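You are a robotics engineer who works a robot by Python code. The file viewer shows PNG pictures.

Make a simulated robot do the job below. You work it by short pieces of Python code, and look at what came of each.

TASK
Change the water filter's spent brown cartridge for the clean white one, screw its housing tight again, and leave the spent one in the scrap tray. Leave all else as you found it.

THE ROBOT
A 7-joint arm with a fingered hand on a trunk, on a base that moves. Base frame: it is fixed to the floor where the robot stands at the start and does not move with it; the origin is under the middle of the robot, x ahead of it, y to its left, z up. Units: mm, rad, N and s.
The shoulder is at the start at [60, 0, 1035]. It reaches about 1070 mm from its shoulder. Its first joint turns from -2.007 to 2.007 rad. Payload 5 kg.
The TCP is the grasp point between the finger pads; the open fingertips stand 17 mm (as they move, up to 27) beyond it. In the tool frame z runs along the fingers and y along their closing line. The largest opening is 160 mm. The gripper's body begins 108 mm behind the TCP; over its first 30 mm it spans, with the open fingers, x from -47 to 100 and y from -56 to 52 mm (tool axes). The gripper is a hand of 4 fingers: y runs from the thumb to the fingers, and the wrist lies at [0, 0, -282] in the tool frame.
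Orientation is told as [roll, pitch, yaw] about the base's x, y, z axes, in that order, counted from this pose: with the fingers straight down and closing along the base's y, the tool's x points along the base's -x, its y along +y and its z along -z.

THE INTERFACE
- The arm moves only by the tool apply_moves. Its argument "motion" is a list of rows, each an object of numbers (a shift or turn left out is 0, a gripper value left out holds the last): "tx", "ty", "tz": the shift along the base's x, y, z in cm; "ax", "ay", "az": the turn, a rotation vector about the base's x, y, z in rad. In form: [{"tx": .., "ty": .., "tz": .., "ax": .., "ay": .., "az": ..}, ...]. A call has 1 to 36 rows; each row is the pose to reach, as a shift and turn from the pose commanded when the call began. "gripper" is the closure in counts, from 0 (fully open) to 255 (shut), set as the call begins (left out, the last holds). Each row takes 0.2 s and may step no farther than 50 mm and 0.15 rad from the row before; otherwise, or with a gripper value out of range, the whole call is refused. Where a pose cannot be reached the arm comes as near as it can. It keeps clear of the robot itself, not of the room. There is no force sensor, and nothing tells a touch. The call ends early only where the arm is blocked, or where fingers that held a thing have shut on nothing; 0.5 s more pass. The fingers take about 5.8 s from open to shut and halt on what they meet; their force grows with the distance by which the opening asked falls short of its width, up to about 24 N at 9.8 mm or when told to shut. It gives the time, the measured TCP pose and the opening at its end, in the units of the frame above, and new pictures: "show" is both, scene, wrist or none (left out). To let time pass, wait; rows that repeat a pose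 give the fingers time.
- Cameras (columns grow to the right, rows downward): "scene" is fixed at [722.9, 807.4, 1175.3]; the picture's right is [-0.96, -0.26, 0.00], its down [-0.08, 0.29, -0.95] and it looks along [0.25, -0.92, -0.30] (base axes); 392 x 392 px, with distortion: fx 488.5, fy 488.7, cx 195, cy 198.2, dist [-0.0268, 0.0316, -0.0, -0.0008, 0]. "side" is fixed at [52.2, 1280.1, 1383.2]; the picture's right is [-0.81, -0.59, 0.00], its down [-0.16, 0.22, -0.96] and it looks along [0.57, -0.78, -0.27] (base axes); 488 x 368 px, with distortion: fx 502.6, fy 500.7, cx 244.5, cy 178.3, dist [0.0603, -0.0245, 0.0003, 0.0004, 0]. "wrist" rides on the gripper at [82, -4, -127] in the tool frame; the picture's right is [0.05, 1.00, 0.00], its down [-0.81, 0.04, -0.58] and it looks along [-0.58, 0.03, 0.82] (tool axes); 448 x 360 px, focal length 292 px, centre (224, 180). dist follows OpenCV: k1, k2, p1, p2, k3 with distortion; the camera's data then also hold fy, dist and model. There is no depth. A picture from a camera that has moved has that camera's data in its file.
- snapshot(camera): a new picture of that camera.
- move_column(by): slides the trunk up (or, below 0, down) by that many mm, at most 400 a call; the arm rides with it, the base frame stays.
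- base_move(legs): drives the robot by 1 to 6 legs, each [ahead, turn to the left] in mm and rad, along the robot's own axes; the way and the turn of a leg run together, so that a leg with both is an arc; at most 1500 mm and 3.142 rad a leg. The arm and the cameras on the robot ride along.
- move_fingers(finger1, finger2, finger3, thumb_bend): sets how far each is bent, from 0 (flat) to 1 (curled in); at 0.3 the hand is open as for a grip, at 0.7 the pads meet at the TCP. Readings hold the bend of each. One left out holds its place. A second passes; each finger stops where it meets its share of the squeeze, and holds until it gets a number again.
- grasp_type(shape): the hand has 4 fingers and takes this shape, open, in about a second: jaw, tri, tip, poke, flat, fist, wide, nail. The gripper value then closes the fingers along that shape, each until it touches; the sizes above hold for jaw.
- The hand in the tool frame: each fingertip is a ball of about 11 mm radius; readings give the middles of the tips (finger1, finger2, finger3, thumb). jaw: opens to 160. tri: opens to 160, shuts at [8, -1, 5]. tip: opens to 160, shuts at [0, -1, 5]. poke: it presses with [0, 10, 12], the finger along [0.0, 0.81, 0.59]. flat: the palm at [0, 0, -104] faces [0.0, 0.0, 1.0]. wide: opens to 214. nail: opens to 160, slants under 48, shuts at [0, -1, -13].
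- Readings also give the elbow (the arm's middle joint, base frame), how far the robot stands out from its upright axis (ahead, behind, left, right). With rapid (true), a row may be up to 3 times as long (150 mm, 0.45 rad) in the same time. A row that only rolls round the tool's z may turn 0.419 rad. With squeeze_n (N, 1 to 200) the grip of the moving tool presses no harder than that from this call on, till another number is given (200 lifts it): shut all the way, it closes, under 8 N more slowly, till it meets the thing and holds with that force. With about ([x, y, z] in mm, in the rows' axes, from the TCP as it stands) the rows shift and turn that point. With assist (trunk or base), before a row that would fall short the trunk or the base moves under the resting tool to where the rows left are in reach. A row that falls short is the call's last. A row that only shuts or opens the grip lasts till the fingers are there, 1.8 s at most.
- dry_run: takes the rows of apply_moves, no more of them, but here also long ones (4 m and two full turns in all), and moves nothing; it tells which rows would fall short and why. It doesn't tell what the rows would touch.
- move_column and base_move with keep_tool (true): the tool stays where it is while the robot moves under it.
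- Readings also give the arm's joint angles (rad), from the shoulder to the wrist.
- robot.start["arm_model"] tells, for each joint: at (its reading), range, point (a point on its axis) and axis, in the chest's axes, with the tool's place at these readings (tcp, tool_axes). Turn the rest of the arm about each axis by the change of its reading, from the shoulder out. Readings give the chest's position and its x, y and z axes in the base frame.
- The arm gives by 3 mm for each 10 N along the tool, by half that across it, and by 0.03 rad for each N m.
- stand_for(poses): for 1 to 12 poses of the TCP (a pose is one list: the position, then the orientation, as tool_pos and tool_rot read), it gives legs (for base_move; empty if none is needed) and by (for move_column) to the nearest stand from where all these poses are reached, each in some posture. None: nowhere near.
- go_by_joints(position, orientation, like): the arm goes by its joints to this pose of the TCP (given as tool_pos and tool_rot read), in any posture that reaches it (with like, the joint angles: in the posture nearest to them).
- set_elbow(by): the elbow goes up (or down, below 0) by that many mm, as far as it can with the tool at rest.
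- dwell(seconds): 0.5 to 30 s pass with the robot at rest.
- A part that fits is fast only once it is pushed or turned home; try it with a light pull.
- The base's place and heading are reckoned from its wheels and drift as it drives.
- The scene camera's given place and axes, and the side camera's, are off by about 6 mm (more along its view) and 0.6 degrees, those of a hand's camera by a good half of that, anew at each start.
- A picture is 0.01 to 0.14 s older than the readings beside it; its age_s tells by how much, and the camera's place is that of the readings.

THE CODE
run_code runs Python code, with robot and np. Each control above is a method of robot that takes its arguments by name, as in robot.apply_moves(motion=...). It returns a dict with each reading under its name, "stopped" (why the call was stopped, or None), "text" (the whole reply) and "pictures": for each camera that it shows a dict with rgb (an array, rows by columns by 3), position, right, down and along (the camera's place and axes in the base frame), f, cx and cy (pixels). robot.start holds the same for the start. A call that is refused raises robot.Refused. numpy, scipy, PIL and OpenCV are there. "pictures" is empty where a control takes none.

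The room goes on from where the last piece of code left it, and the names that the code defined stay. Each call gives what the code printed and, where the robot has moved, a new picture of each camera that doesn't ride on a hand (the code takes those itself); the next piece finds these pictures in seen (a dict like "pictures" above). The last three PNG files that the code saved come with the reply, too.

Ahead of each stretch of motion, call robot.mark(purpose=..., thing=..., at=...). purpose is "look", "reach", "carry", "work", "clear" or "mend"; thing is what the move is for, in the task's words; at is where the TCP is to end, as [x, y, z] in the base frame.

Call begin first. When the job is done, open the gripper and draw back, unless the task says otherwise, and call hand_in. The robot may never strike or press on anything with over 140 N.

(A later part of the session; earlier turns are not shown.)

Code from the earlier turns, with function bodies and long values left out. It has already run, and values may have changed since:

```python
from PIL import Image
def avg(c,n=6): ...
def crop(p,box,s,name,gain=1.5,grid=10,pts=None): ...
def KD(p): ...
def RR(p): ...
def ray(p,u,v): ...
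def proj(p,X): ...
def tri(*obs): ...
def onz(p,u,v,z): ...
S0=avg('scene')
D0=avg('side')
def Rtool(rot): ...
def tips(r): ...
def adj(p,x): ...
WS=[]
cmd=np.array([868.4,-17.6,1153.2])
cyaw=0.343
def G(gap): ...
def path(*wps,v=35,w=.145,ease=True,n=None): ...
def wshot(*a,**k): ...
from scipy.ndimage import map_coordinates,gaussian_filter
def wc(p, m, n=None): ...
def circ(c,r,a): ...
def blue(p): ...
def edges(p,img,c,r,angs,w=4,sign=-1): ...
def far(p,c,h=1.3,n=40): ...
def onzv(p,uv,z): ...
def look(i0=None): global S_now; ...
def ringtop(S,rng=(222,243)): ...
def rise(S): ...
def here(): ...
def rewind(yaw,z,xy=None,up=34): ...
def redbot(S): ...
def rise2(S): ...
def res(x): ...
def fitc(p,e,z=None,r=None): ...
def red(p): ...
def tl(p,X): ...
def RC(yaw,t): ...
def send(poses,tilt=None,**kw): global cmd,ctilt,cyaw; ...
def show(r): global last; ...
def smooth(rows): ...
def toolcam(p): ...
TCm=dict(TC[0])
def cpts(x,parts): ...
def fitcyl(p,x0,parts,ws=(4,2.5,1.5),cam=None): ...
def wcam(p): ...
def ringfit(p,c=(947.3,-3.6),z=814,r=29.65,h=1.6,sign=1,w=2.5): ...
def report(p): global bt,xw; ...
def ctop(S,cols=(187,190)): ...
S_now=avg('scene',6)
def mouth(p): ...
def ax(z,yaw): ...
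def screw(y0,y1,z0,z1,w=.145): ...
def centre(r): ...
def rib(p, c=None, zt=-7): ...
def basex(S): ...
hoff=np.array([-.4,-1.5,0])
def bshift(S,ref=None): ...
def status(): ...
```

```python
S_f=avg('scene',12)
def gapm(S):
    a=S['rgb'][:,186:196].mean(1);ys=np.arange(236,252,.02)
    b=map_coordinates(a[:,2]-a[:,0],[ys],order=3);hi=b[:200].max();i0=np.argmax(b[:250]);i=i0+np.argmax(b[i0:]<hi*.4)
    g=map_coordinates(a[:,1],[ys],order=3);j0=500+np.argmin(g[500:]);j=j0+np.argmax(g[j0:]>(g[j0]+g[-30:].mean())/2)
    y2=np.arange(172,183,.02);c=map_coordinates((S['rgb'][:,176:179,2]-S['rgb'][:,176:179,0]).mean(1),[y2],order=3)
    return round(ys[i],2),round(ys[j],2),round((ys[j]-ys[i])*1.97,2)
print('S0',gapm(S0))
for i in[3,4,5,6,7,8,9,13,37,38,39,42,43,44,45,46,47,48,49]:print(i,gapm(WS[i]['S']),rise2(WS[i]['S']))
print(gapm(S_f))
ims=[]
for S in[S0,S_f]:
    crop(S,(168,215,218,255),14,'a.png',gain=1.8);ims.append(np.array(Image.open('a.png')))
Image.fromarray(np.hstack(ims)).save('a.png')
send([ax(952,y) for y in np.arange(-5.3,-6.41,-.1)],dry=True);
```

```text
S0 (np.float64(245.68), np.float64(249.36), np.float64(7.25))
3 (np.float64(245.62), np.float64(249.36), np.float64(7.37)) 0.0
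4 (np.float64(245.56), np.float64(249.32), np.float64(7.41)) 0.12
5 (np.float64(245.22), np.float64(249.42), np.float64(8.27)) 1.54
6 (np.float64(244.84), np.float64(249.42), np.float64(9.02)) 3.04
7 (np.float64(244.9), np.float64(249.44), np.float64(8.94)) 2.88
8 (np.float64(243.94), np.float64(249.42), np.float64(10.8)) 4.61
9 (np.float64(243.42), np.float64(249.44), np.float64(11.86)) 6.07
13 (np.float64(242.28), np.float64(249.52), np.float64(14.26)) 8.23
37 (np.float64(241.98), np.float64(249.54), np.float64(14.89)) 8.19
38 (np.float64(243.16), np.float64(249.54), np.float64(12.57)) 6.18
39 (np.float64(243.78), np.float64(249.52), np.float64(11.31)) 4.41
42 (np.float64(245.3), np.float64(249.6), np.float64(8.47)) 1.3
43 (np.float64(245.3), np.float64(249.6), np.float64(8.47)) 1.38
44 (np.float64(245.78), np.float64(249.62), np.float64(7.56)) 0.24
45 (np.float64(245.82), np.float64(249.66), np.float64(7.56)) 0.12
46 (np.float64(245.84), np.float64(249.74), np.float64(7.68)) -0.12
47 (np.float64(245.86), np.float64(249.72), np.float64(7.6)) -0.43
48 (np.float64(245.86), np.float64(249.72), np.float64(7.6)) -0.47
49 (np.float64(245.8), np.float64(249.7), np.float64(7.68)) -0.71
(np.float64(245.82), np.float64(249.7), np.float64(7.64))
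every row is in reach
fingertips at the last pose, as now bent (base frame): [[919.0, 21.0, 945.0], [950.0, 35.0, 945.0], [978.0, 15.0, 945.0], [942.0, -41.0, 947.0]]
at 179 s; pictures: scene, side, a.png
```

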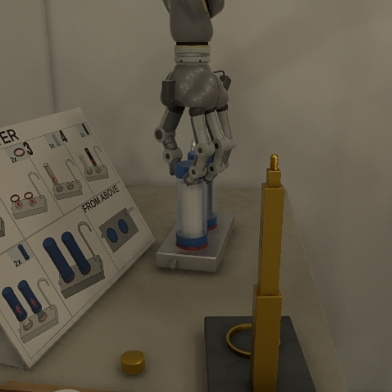

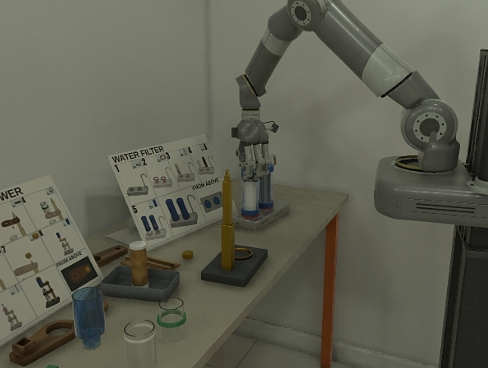

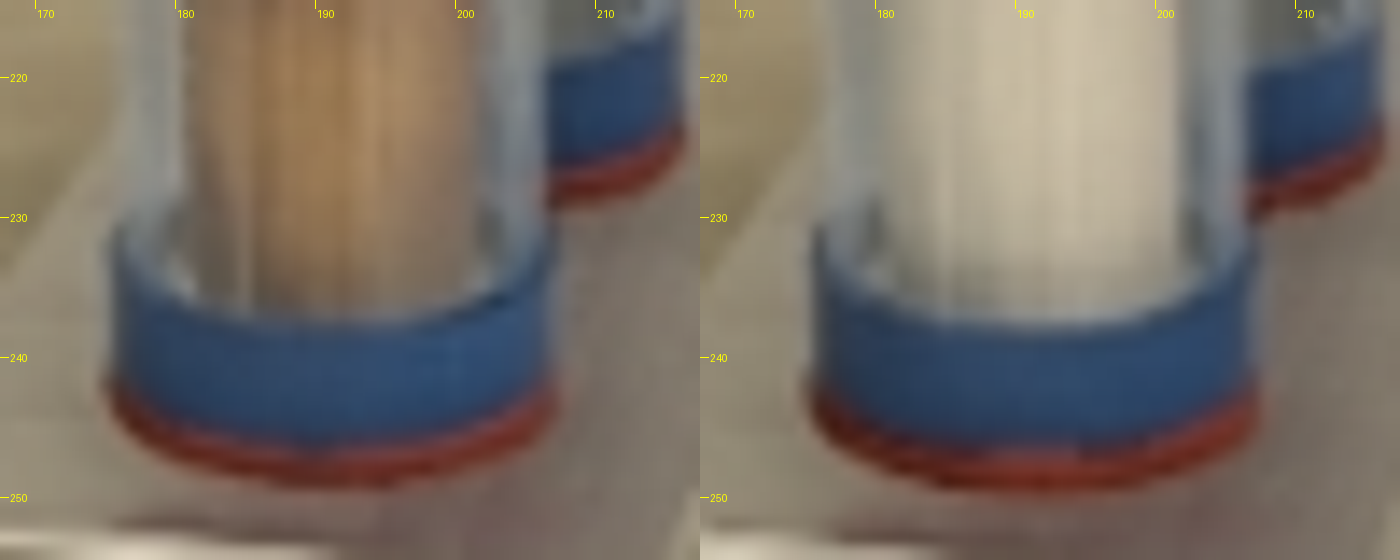

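```python
for k in range(3):
    r=send(screw(cyaw,cyaw-.25,951.7,951.7,w=.09));p=status();print(gapm(S_now),r['elbow'])
    lag=(r['tool_rot'][2]-cyaw+np.pi)%(2*np.pi)-np.pi
    if r['stopped'] or lag>.013 or abs(bshift(S_now)[1])>1 or abs(rib(p,c=hoff[:2])[0]+.068)>.04:break
```

```text
{'stopped': None, 'time': 179.8, 'tool_pos': [946.1, -2.8, 952.3], 'tool_rot': [0.005, 0.001, 0.837], 'finger_gap': 42.1, 'fingertips': [[30.5, 18.5, 5.9], [0.5, 36.5, 6.2], [-30.1, 20.7, 5.9], [-0.8, -39.8, 3.9]], 'joint angles': [-0.148, 0.826, -0.895, 1.717, 0.443, 1.159, 2.866]}
cmd [945.321  -2.487 951.7  ] -5.45 err [ 0.779 -0.313  0.6  ] 0.0038
wrist idx 50
rise -1.5 -0.71 rib (np.float64(-0.08), np.float64(0.4)) base [0.97 0.1 ]
(np.float64(245.84), np.float64(249.74), np.float64(7.68)) [664.5, 194.6, 1428.4]
{'stopped': None, 'time': 180.9, 'tool_pos': [945.9, -1.1, 952.5], 'tool_rot': [0.002, -0.005, 0.582], 'finger_gap': 42.1, 'fingertips': [[30.5, 18.5, 5.9], [0.5, 36.5, 6.2], [-30.1, 20.7, 5.9], [-0.8, -39.8, 3.9]], 'joint angles': [-0.271, 0.974, -1.122, 1.724, 0.618, 1.314, 2.932]}
cmd [945.54   -2.168 951.7  ] -5.7 err [0.36  1.068 0.8  ] -0.0012
wrist idx 51
rise -1.69 -0.9 rib (np.float64(-0.061), np.float64(0.41)) base [0.96 0.1 ]
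(np.float64(246.0), np.float64(249.74), np.float64(7.37)) [675.7, 241.3, 1388.5]
{'stopped': None, 'time': 181.9, 'tool_pos': [946.2, -0.9, 952.5], 'tool_rot': [0.002, -0.006, 0.337], 'finger_gap': 42.1, 'fingertips': [[30.5, 18.5, 5.9], [0.5, 36.5, 6.2], [-30.1, 20.7, 5.9], [-0.8, -39.8, 3.9]], 'joint angles': [-0.346, 1.152, -1.319, 1.723, 0.737, 1.525, 3.007]}
cmd [945.831  -1.913 951.7  ] -5.95 err [0.369 1.013 0.8  ] 0.0038
wrist idx 52
rise -1.81 -0.98 rib (np.float64(-0.075), np.float64(0.49)) base [0.96 0.2 ]
(np.float64(246.0), np.float64(249.74), np.float64(7.37)) [685.8, 275.8, 1333.7]
at 182 s; pictures: scene, side, w.png, a.png
```

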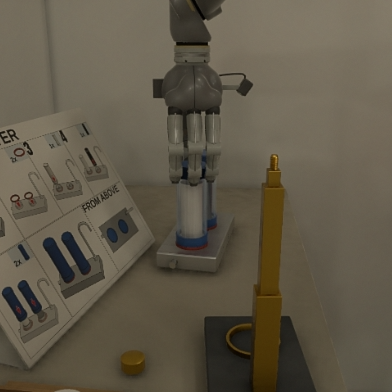

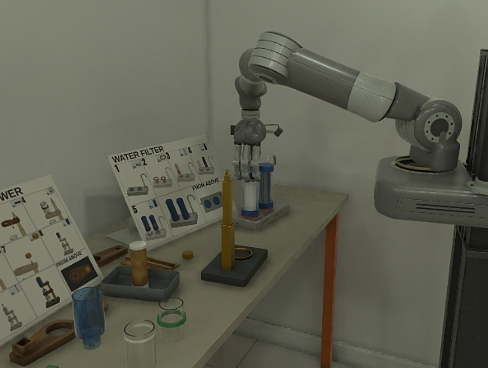

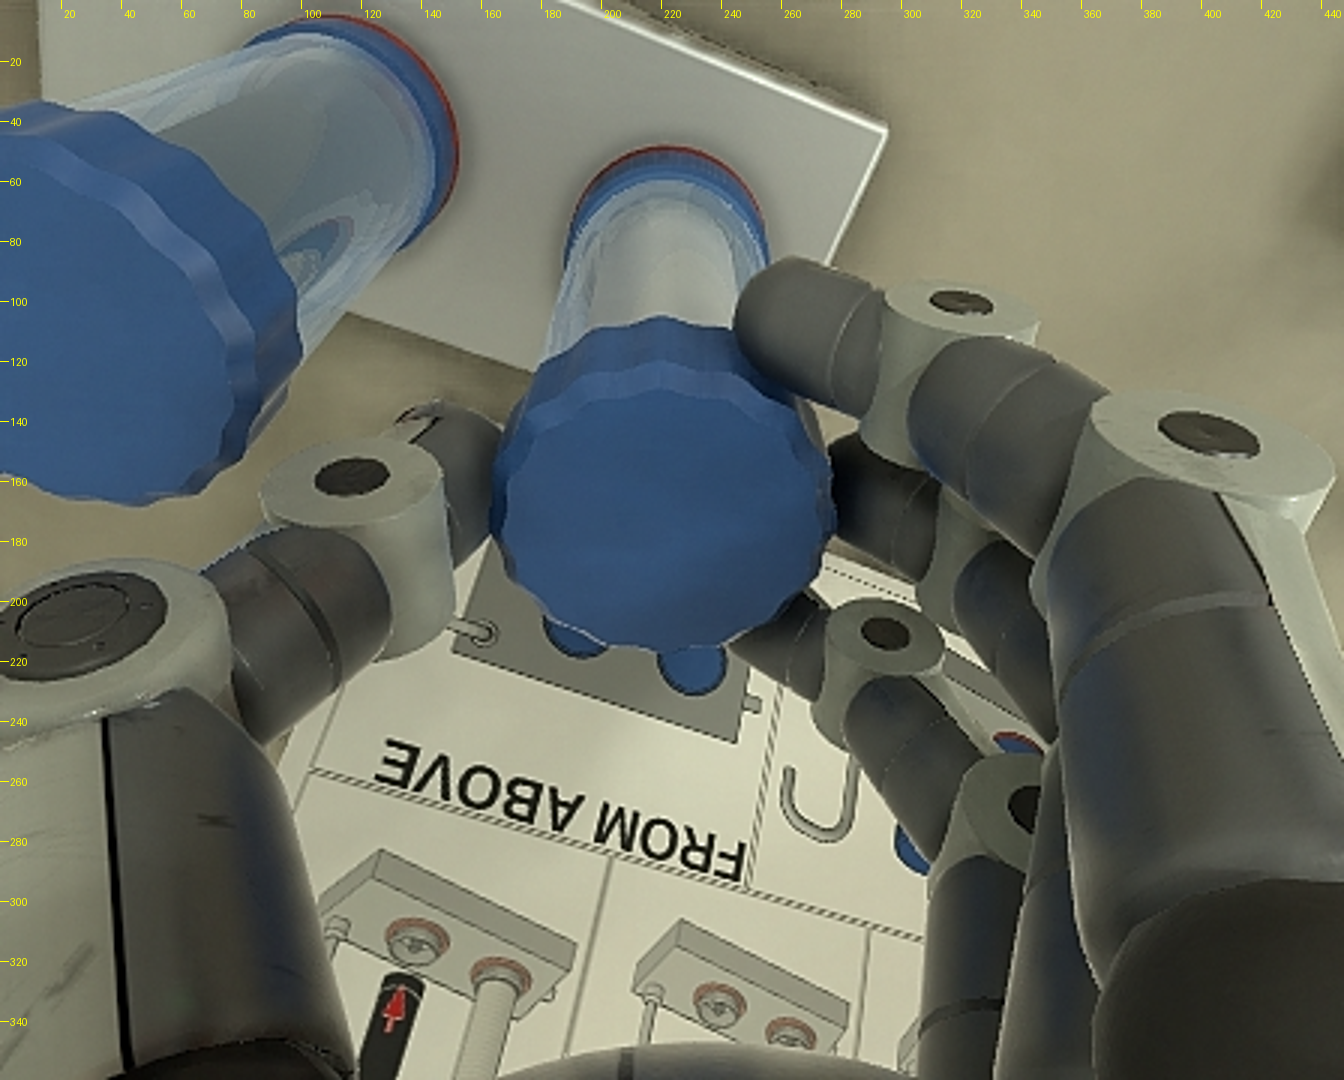

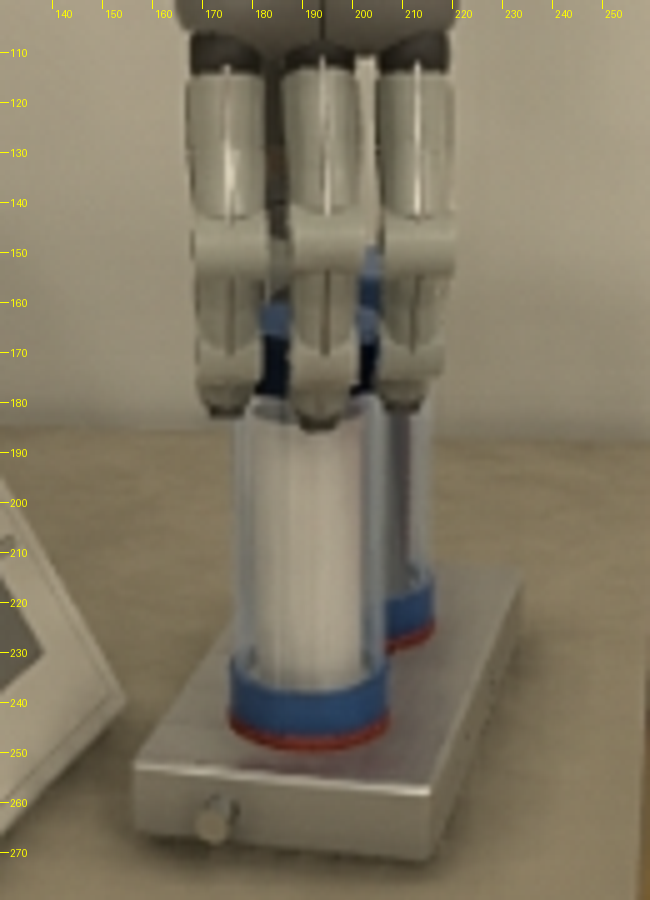

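```python
def onx(u,v,x):
    o,d=ray(TCm,u,v);return (o+d*(x-o[0])/d[0]).round(1)
for nm,uv in[('now pin',(117,157.5)),('now edge',(87,163)),('65 pin',(107,158)),('65 edge',(76.5,165)),('80 pin',(93.5,158)),('80 edge',(63,165))]:print(nm,onx(*uv,11))
p=WS[52];C=wcam(p)
for uv in[(100,118),(83,149),(66,163),(45,168)]:print(tl(p,onzv(C,np.array([uv],float),957)[0]))
print(tl(p,[950,-96.5,961]))
```

```text
now pin [ 11.  -48.3 -14.7]
now edge [ 11.  -59.6 -20.4]
65 pin [ 11.  -52.5 -15.5]
65 edge [ 11.  -63.3 -22.3]
80 pin [ 11.  -58.3 -16. ]
80 edge [ 11.  -68.8 -22.7]
[ 25.26 -56.64  -4.76]
[  8.73 -67.92  -4.69]
[  0.22 -78.19  -4.66]
[ -3.34 -89.53  -4.66]
[ 27.97 -91.46  -8.85]
at 182 s; pictures: none, as the robot has not moved
```

```python
robot.mark(purpose='work',thing='screw the housing tight',at=[947,-3,954])
r=send([here()],gripper=G(64))
assert r['finger_gap']>60
AX=np.array([947.0,-3.2]);hoff=np.array([0,-1.,0]);g=ax(955.5,-4.15)
xy=cmd[:2]+[.3,-.9]
r=send([np.r_[xy,z,cyaw] for z in[958,972,986]])
n=4
rows=[np.r_[g[:2],990,cyaw+.13]]+[np.r_[g[:2],990,y] for y in np.linspace(cyaw+.13,-4.32,n+1)[1:]]+[np.r_[g[:2],987,-4.19],np.r_[g[:2],978,-4.15],np.r_[g[:2],963,-4.15],g]
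r=send(rows,gripper=G(74))
r=send([here()],gripper=255)
c=centre(r);print(c);hoff=np.r_[c[:2],0];print(cmd[:2]+(Rtool([0,0,cyaw])@hoff)[:2])
p=status();print(gapm(S_now),r['elbow']);rib0=rib(p,c=hoff[:2])[0]
```

```text
{'stopped': None, 'time': 183.4, 'tool_pos': [947.2, -1.5, 950.5], 'tool_rot': [0.002, -0.006, 0.337], 'finger_gap': 64.8, 'fingertips': [[29.5, 42.7, 6.1], [0.1, 43.1, 6.3], [-29.7, 43.4, 6.9], [-0.1, -44.7, 4.6]], 'joint angles': [-0.347, 1.154, -1.318, 1.724, 0.742, 1.522, 3.007]}
cmd [945.831  -1.913 951.7  ] -5.95 err [ 1.369  0.413 -1.2  ] 0.0038
{'stopped': None, 'time': 184.4, 'tool_pos': [946.5, -2.8, 986.3], 'tool_rot': [0.002, -0.005, 0.338], 'finger_gap': 64.5, 'fingertips': [[29.5, 42.7, 6.1], [0.1, 43.1, 6.3], [-29.7, 43.4, 6.9], [-0.1, -44.7, 4.6]], 'joint angles': [-0.374, 1.23, -1.466, 1.705, 0.724, 1.714, 2.904]}
cmd [946.131  -2.813 986.   ] -5.95 err [0.369 0.013 0.3  ] 0.0048
{'stopped': None, 'time': 186.6, 'tool_pos': [947.9, -3.2, 954.2], 'tool_rot': [0.002, -0.002, 2.129], 'finger_gap': 73.2, 'fingertips': [[30.0, 47.3, 6.1], [-0.1, 46.2, 6.8], [-30.6, 47.0, 5.6], [-0.1, -49.5, 4.4]], 'joint angles': [-0.232, 0.918, -1.045, 1.716, 0.552, 1.258, 1.454]}
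cmd [946.154  -3.733 955.5  ] -4.15 err [ 1.746  0.533 -1.3  ] -0.0042
{'stopped': None, 'time': 189.2, 'tool_pos': [947.9, -3.2, 953.9], 'tool_rot': [0.003, -0.002, 2.129], 'finger_gap': 42.3, 'fingertips': [[30.4, 20.7, 5.2], [-0.2, 36.2, 6.5], [-30.0, 20.1, 5.5], [0.5, -39.2, 4.3]], 'joint angles': [-0.232, 0.92, -1.045, 1.716, 0.55, 1.26, 1.456]}
cmd [946.154  -3.733 955.5  ] -4.15 err [ 1.746  0.533 -1.6  ] -0.0042
[ 0.417 -1.597 37.533]
[947.727  -3.234]
wrist idx 53
rise -1.85 -1.02 rib (np.float64(0.15), np.float64(0.45)) base [ 0.96 -0.  ]
(np.float64(246.04), np.float64(249.74), np.float64(7.29)) [670.6, 225.6, 1404.8]
at 189 s; pictures: scene, side, w.png, a.png
```

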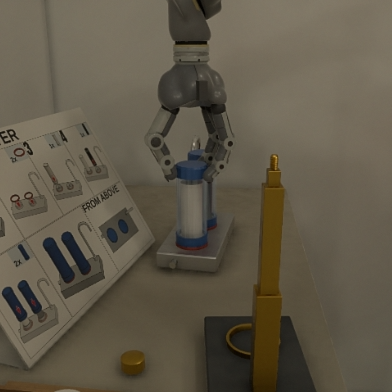

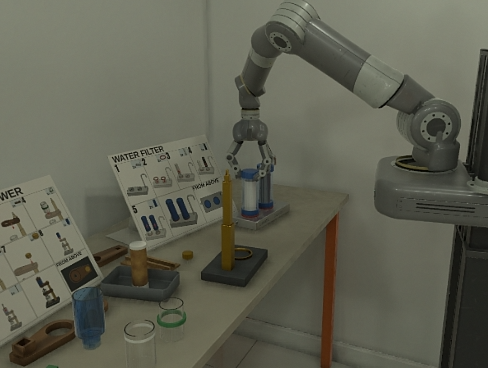

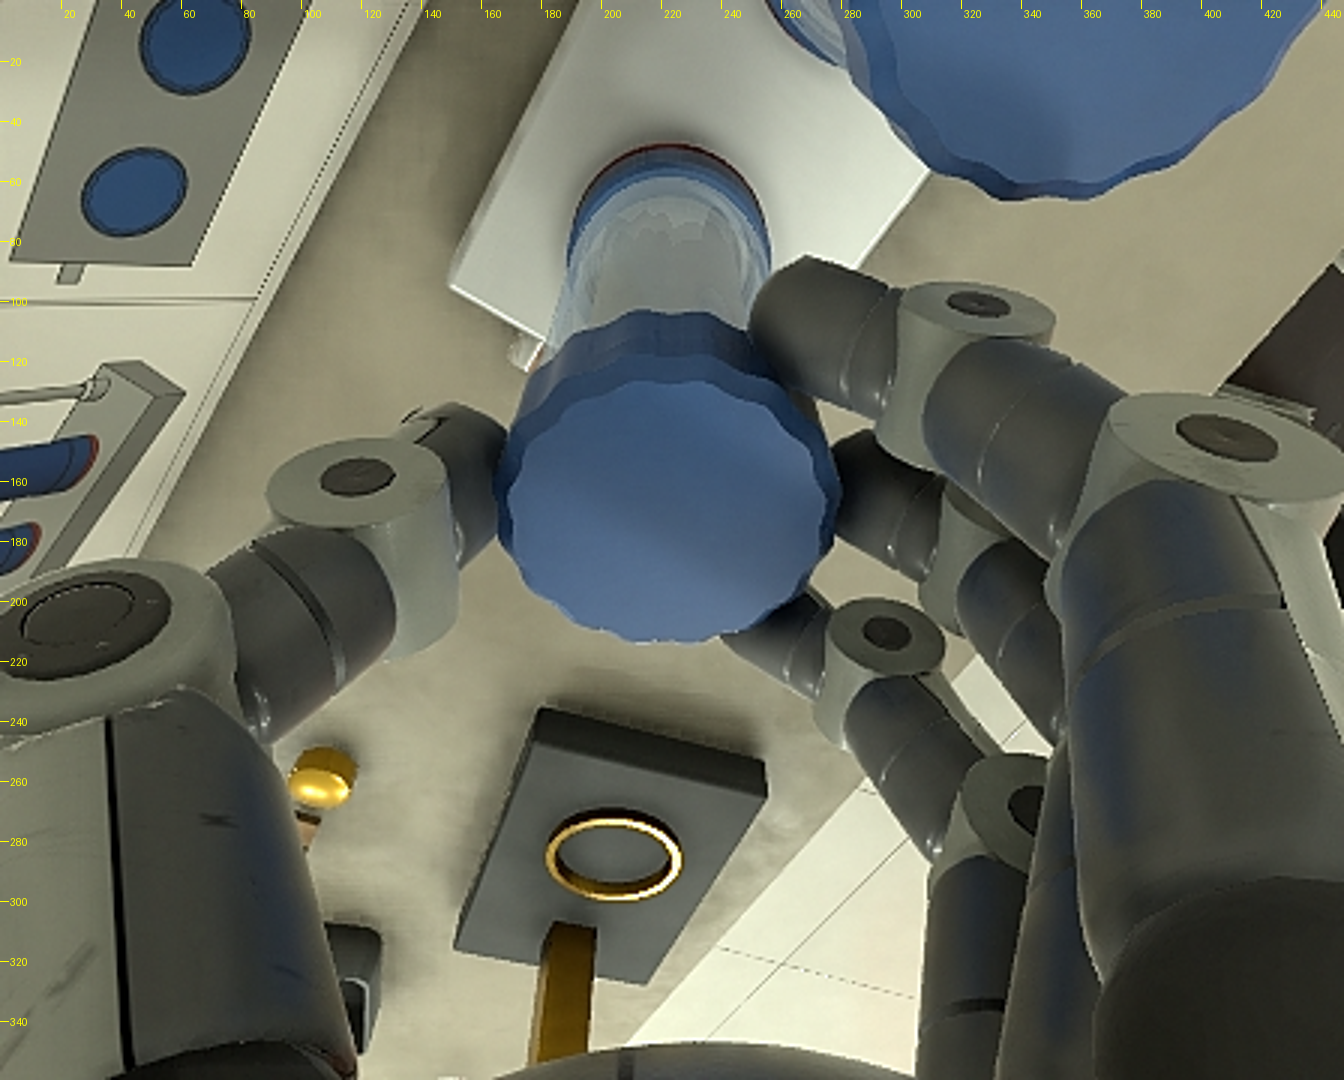

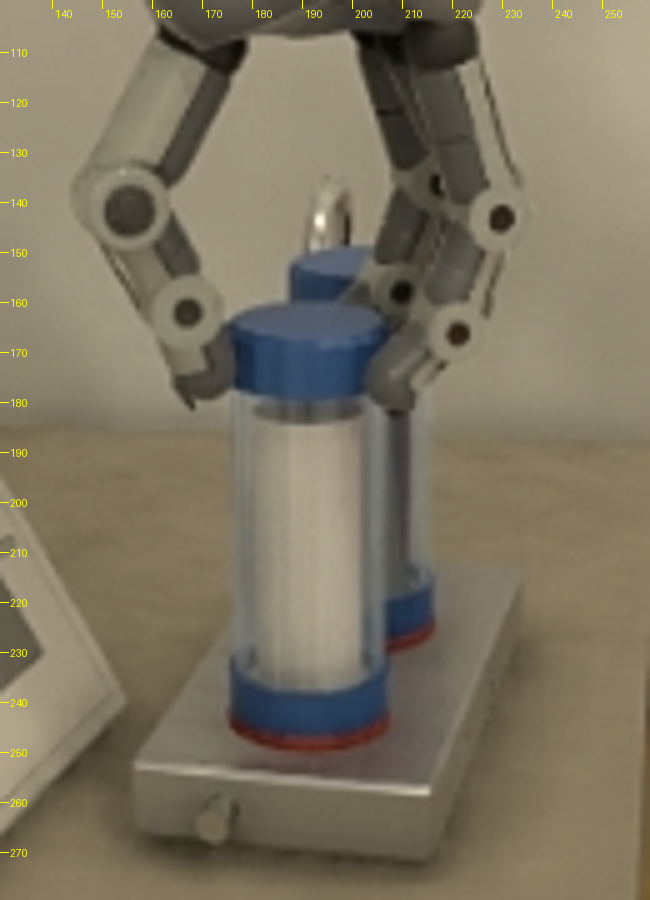

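```python
AX=np.array([947.5,-3.2]);hoff=np.array([.4,-1.4,0]);rib0=rib(WS[53],c=hoff[:2])[0]
def dr(a):return (a+np.pi/16)%(np.pi/8)-np.pi/16
for k in range(6):
    r=send(screw(cyaw,cyaw-.3,cmd[2],952.8-.15*k,w=.1));p=status();print(gapm(S_now),r['elbow'])
    lag=(r['tool_rot'][2]-cyaw+np.pi)%(2*np.pi)-np.pi
    if r['stopped'] or lag>.013 or abs(bshift(S_now)[1])>1 or abs(dr(rib(p,c=hoff[:2])[0]-rib0))>.05:break
```

```text
{'stopped': None, 'time': 190.3, 'tool_pos': [946.1, -1.5, 953.2], 'tool_rot': [0.001, 0.002, 1.836], 'finger_gap': 42.3, 'fingertips': [[30.4, 20.7, 5.2], [-0.2, 36.2, 6.5], [-30.0, 20.1, 5.5], [0.5, -39.2, 4.3]], 'joint angles': [-0.265, 0.967, -1.11, 1.717, 0.599, 1.309, 1.695]}
cmd [946.044  -3.177 952.8  ] -4.45 err [0.056 1.677 0.4  ] 0.0028
wrist idx 54
rise -1.97 -1.18 rib (np.float64(0.149), np.float64(0.57)) base [0.96 0.1 ]
(np.float64(246.06), np.float64(249.72), np.float64(7.21)) [673.5, 238.8, 1389.4]
{'stopped': None, 'time': 191.5, 'tool_pos': [946.2, -1.2, 953.1], 'tool_rot': [0.001, 0.0, 1.532], 'finger_gap': 42.3, 'fingertips': [[30.4, 20.7, 5.2], [-0.2, 36.2, 6.5], [-30.0, 20.1, 5.5], [0.5, -39.2, 4.3]], 'joint angles': [-0.3, 1.03, -1.189, 1.717, 0.651, 1.381, 1.93]}
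cmd [946.116  -2.748 952.65 ] -4.75 err [0.084 1.548 0.45 ] -0.0012
wrist idx 55
rise -2.17 -1.38 rib (np.float64(0.132), np.float64(0.42)) base [0.96 0.1 ]
(np.float64(246.12), np.float64(249.72), np.float64(7.09)) [682.4, 252.4, 1373.2]
{'stopped': None, 'time': 192.6, 'tool_pos': [946.5, -1.0, 953.0], 'tool_rot': [0.002, 0.001, 1.232], 'finger_gap': 42.3, 'fingertips': [[30.4, 20.7, 5.2], [-0.2, 36.2, 6.5], [-30.0, 20.1, 5.5], [0.5, -39.2, 4.3]], 'joint angles': [-0.321, 1.084, -1.248, 1.716, 0.688, 1.447, 2.18]}
cmd [946.312  -2.359 952.5  ] -5.05 err [0.188 1.359 0.5  ] -0.0012
wrist idx 56
rise -2.21 -1.38 rib (np.float64(0.137), np.float64(0.5)) base [ 0.96 -0.  ]
(np.float64(246.18), np.float64(249.74), np.float64(7.01)) [681.2, 267.0, 1353.2]
{'stopped': None, 'time': 193.6, 'tool_pos': [946.5, -1.6, 952.9], 'tool_rot': [0.003, -0.001, 0.933], 'finger_gap': 42.3, 'fingertips': [[30.4, 20.7, 5.2], [-0.2, 36.2, 6.5], [-30.0, 20.1, 5.5], [0.5, -39.2, 4.3]], 'joint angles': [-0.339, 1.14, -1.304, 1.716, 0.724, 1.511, 2.428]}
cmd [946.613  -2.045 952.35 ] -5.35 err [-0.113  0.445  0.55 ] -0.0002
wrist idx 57
rise -2.36 -1.53 rib (np.float64(0.117), np.float64(0.38)) base [0.96 0.1 ]
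(np.float64(246.24), np.float64(249.74), np.float64(6.9)) [687.0, 274.5, 1333.5]
{'stopped': None, 'time': 194.7, 'tool_pos': [946.7, -1.3, 952.8], 'tool_rot': [0.0, -0.001, 0.634], 'finger_gap': 42.2, 'fingertips': [[30.4, 20.7, 5.2], [-0.2, 36.2, 6.5], [-30.0, 20.1, 5.5], [0.5, -39.2, 4.3]], 'joint angles': [-0.356, 1.196, -1.36, 1.717, 0.754, 1.576, 2.677]}
cmd [946.994  -1.835 952.2  ] -5.65 err [-0.294  0.535  0.6  ] 0.0008
wrist idx 58
rise -2.4 -1.53 rib (np.float64(0.136), np.float64(0.4)) base [0.96 0.1 ]
(np.float64(246.28), np.float64(249.74), np.float64(6.82)) [689.2, 284.3, 1318.5]
{'stopped': None, 'time': 196.0, 'tool_pos': [946.7, -1.2, 953.3], 'tool_rot': [0.0, -0.002, 0.36], 'finger_gap': 42.2, 'fingertips': [[30.4, 20.7, 5.2], [-0.2, 36.2, 6.5], [-30.0, 20.1, 5.5], [0.5, -39.2, 4.3]], 'joint angles': [-0.37, 1.276, -1.435, 1.716, 0.789, 1.677, 2.889]}
cmd [947.42   -1.746 952.05 ] -5.95 err [-0.72   0.546  1.25 ] 0.0268
wrist idx 59
rise -2.56 -1.69 rib (np.float64(0.081), np.float64(0.35)) base [0.96 0.1 ]
(np.float64(246.32), np.float64(249.74), np.float64(6.74)) [689.8, 295.3, 1291.4]
at 196 s; pictures: scene, side, w.png, a.png
```

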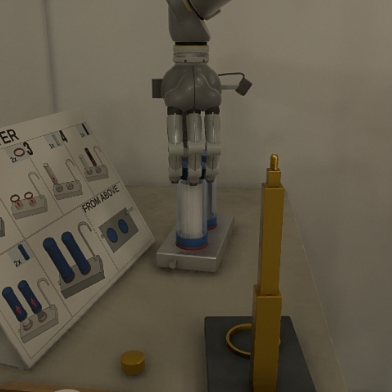

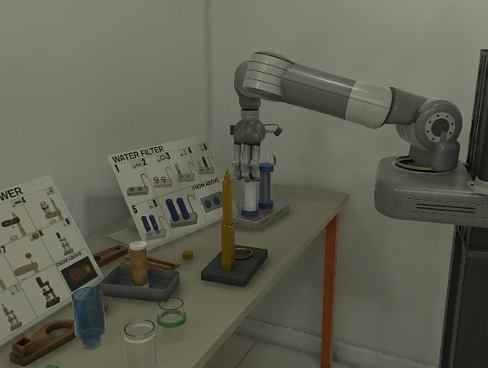

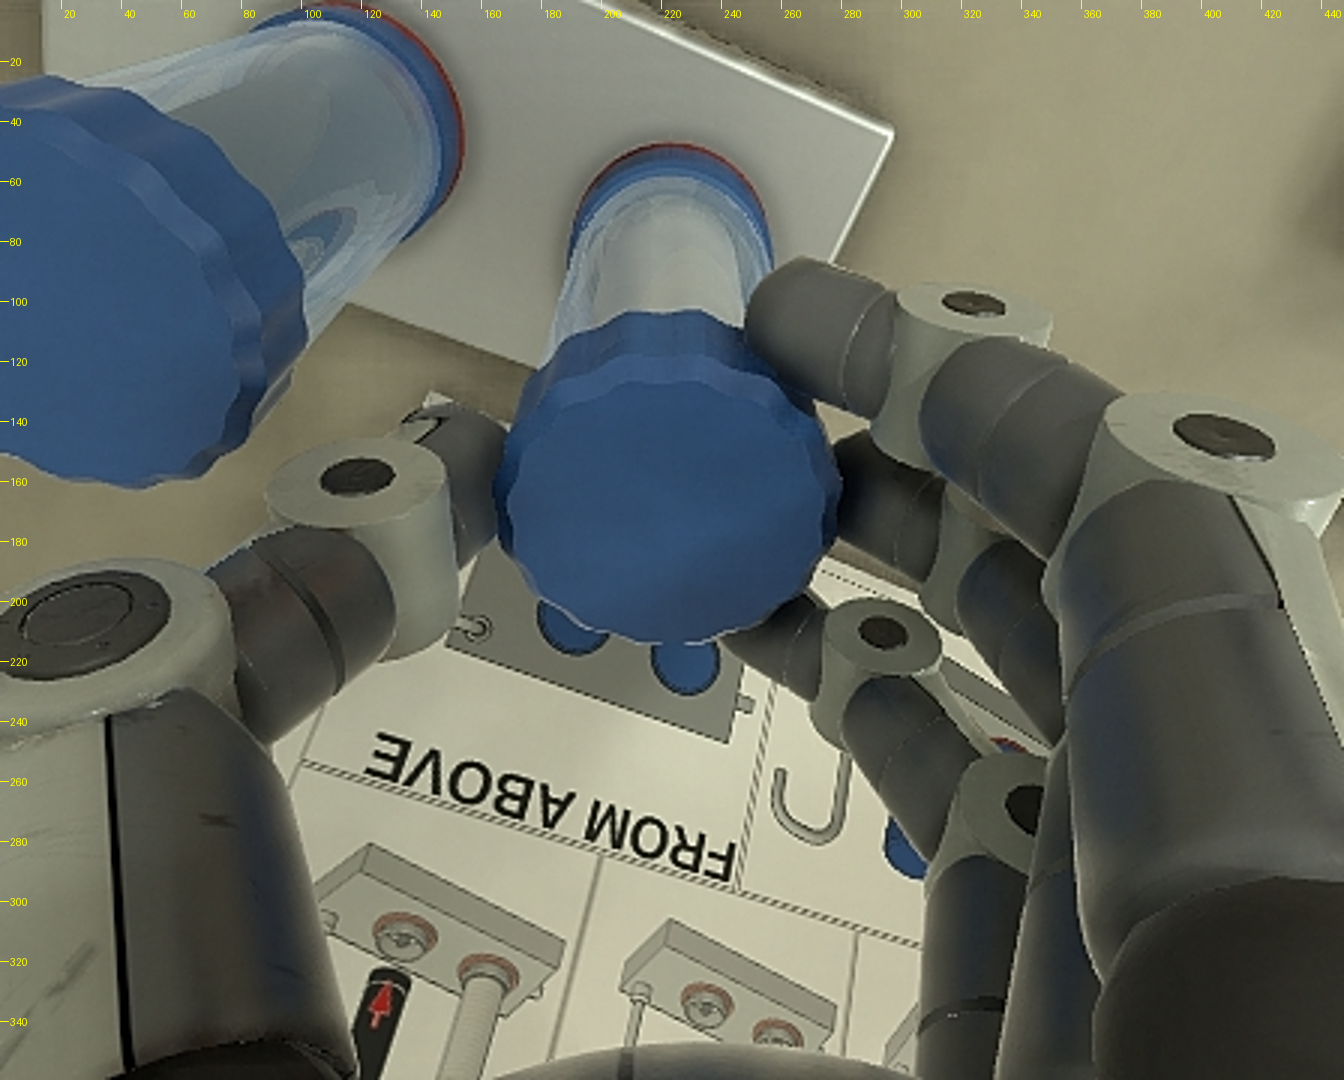

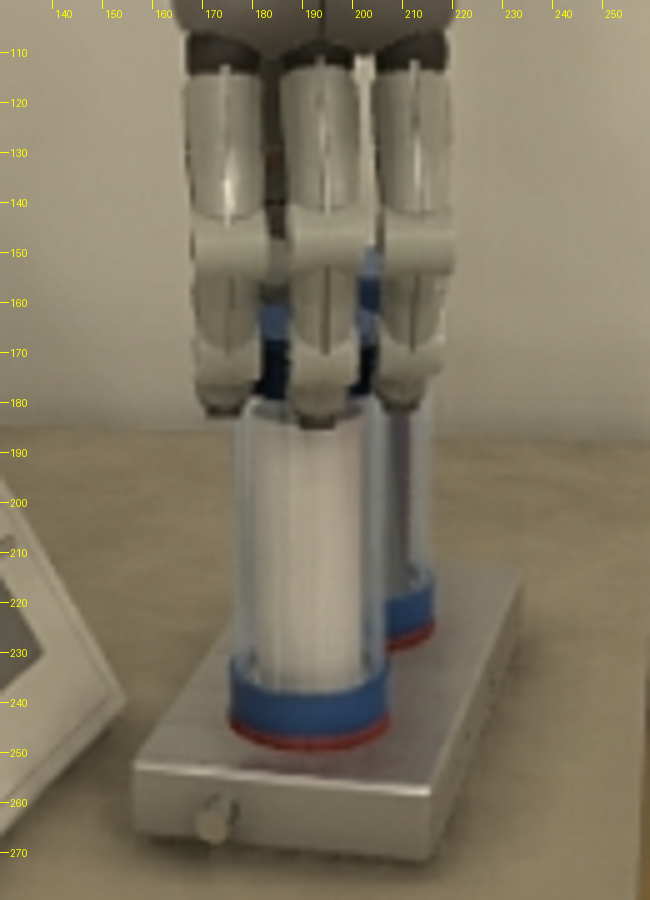

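```python
ims=[]
for i in[53,58,59]:
    crop(WS[i],(160,95,285,150),9,'a.png',gain=2.2);ims.append(np.array(Image.open('a.png')))
Image.fromarray(np.vstack(ims)).save('a.png')
crop(WS[59],(40,100,180,230),7,'b.png',gain=2)
```

```text
at 196 s; pictures: a.png, b.png
```

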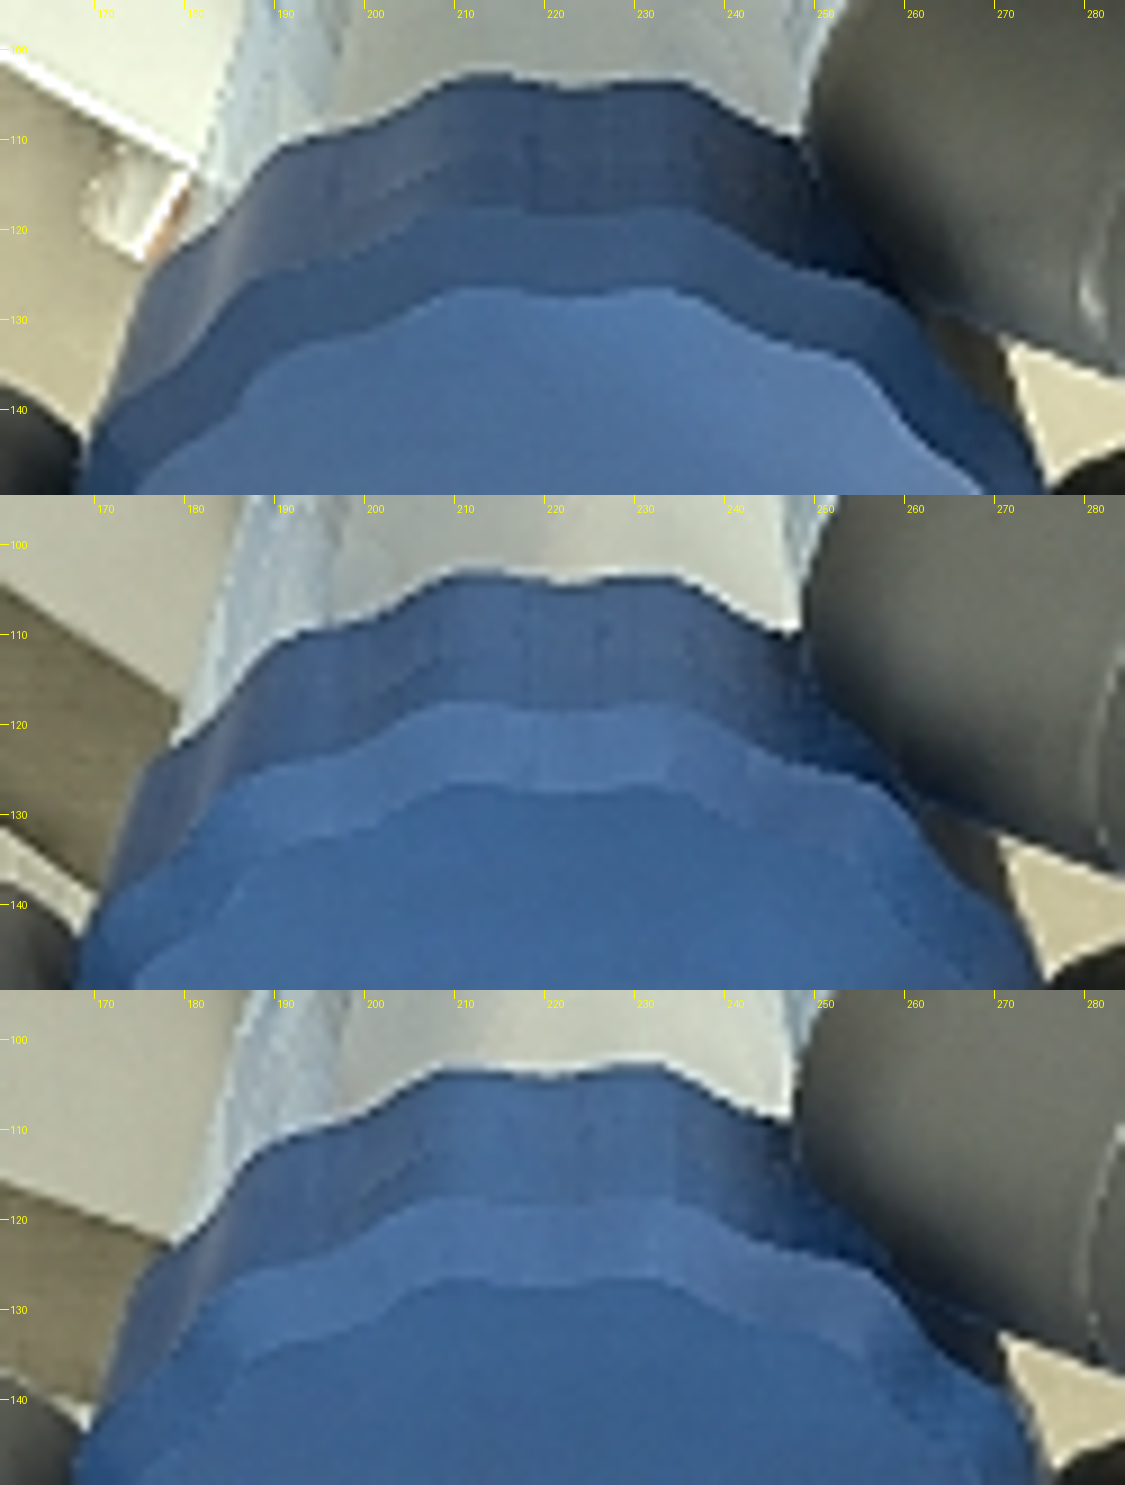

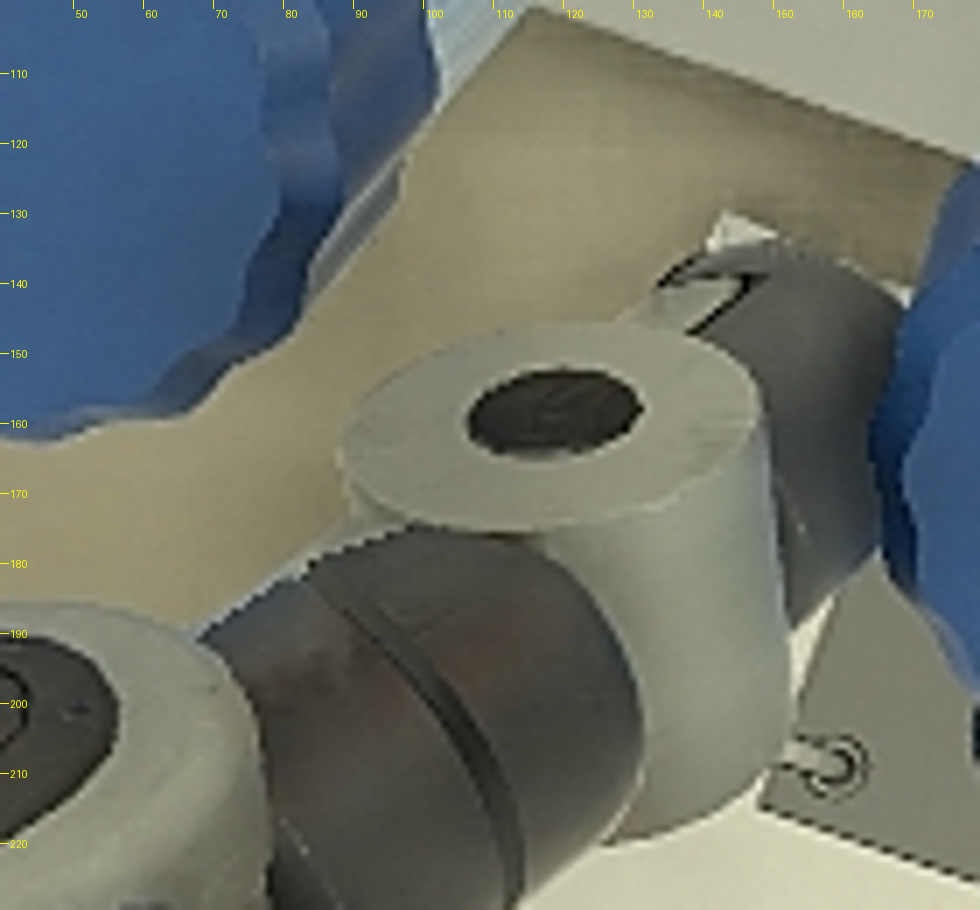

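```python
robot.mark(purpose='clear',thing='housing',at=[875,-10,1120])
r=send([here()],gripper=G(64))
assert r['finger_gap']>60
xy=cmd[:2]+[-.5,-.6]
rows=[np.r_[xy,z,cyaw] for z in[958,972,990]]+[np.array(q) for q in[(944,-3,1015,-5.87),(934,-4,1045,-5.74),(918,-6,1074,-5.6),(899,-8,1098,-5.46),(883,-9.5,1113,-5.34),(875,-10,1120,-5.28)]]
r=send(rows);print(r['elbow'])
p=wshot();S_z=avg('scene',10);D_z=avg('side',10);print(gapm(S_z),rise2(S_z),bshift(S_z))
f=lambda a:np.clip(a['rgb']*1.6,0,255).astype(np.uint8)
Image.fromarray(np.hstack([f(S0)[110:392,100:330],f(S_z)[110:392,100:330]])).resize((1380,846),Image.BICUBIC).save('a.png')
Image.fromarray(np.vstack([f(D0)[120:,:360],f(D_z)[120:,:360]])).resize((1080,1488),Image.BICUBIC).save('b.png')
```

```text
{'stopped': None, 'time': 197.3, 'tool_pos': [947.6, -1.4, 952.3], 'tool_rot': [-0.001, -0.001, 0.334], 'finger_gap': 65.6, 'fingertips': [[30.2, 43.2, 6.0], [-0.5, 43.3, 5.7], [-29.2, 43.0, 6.2], [-0.6, -46.5, 3.4]], 'joint angles': [-0.372, 1.285, -1.438, 1.717, 0.794, 1.681, 2.909]}
cmd [947.42   -1.746 952.05 ] -5.95 err [0.18  0.346 0.25 ] 0.0008
{'stopped': None, 'time': 199.6, 'tool_pos': [875.6, -11.5, 1119.6], 'tool_rot': [-0.002, -0.003, 1.007], 'finger_gap': 65.4, 'fingertips': [[30.2, 43.2, 6.0], [-0.5, 43.3, 5.7], [-29.2, 43.0, 6.2], [0.4, -45.6, 3.8]], 'joint angles': [-0.52, 0.841, -1.562, 1.815, 0.353, 1.677, 2.313]}
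cmd [ 875.  -10. 1120.] -5.28 err [ 0.6 -1.5 -0.4] 0.0038
[601.5, 273.0, 1442.1]
wrist idx 60
(np.float64(246.28), np.float64(249.72), np.float64(6.78)) -1.57 [0.97 0.1 ]
at 200 s; pictures: scene, side, w.png, a.png, b.png
```

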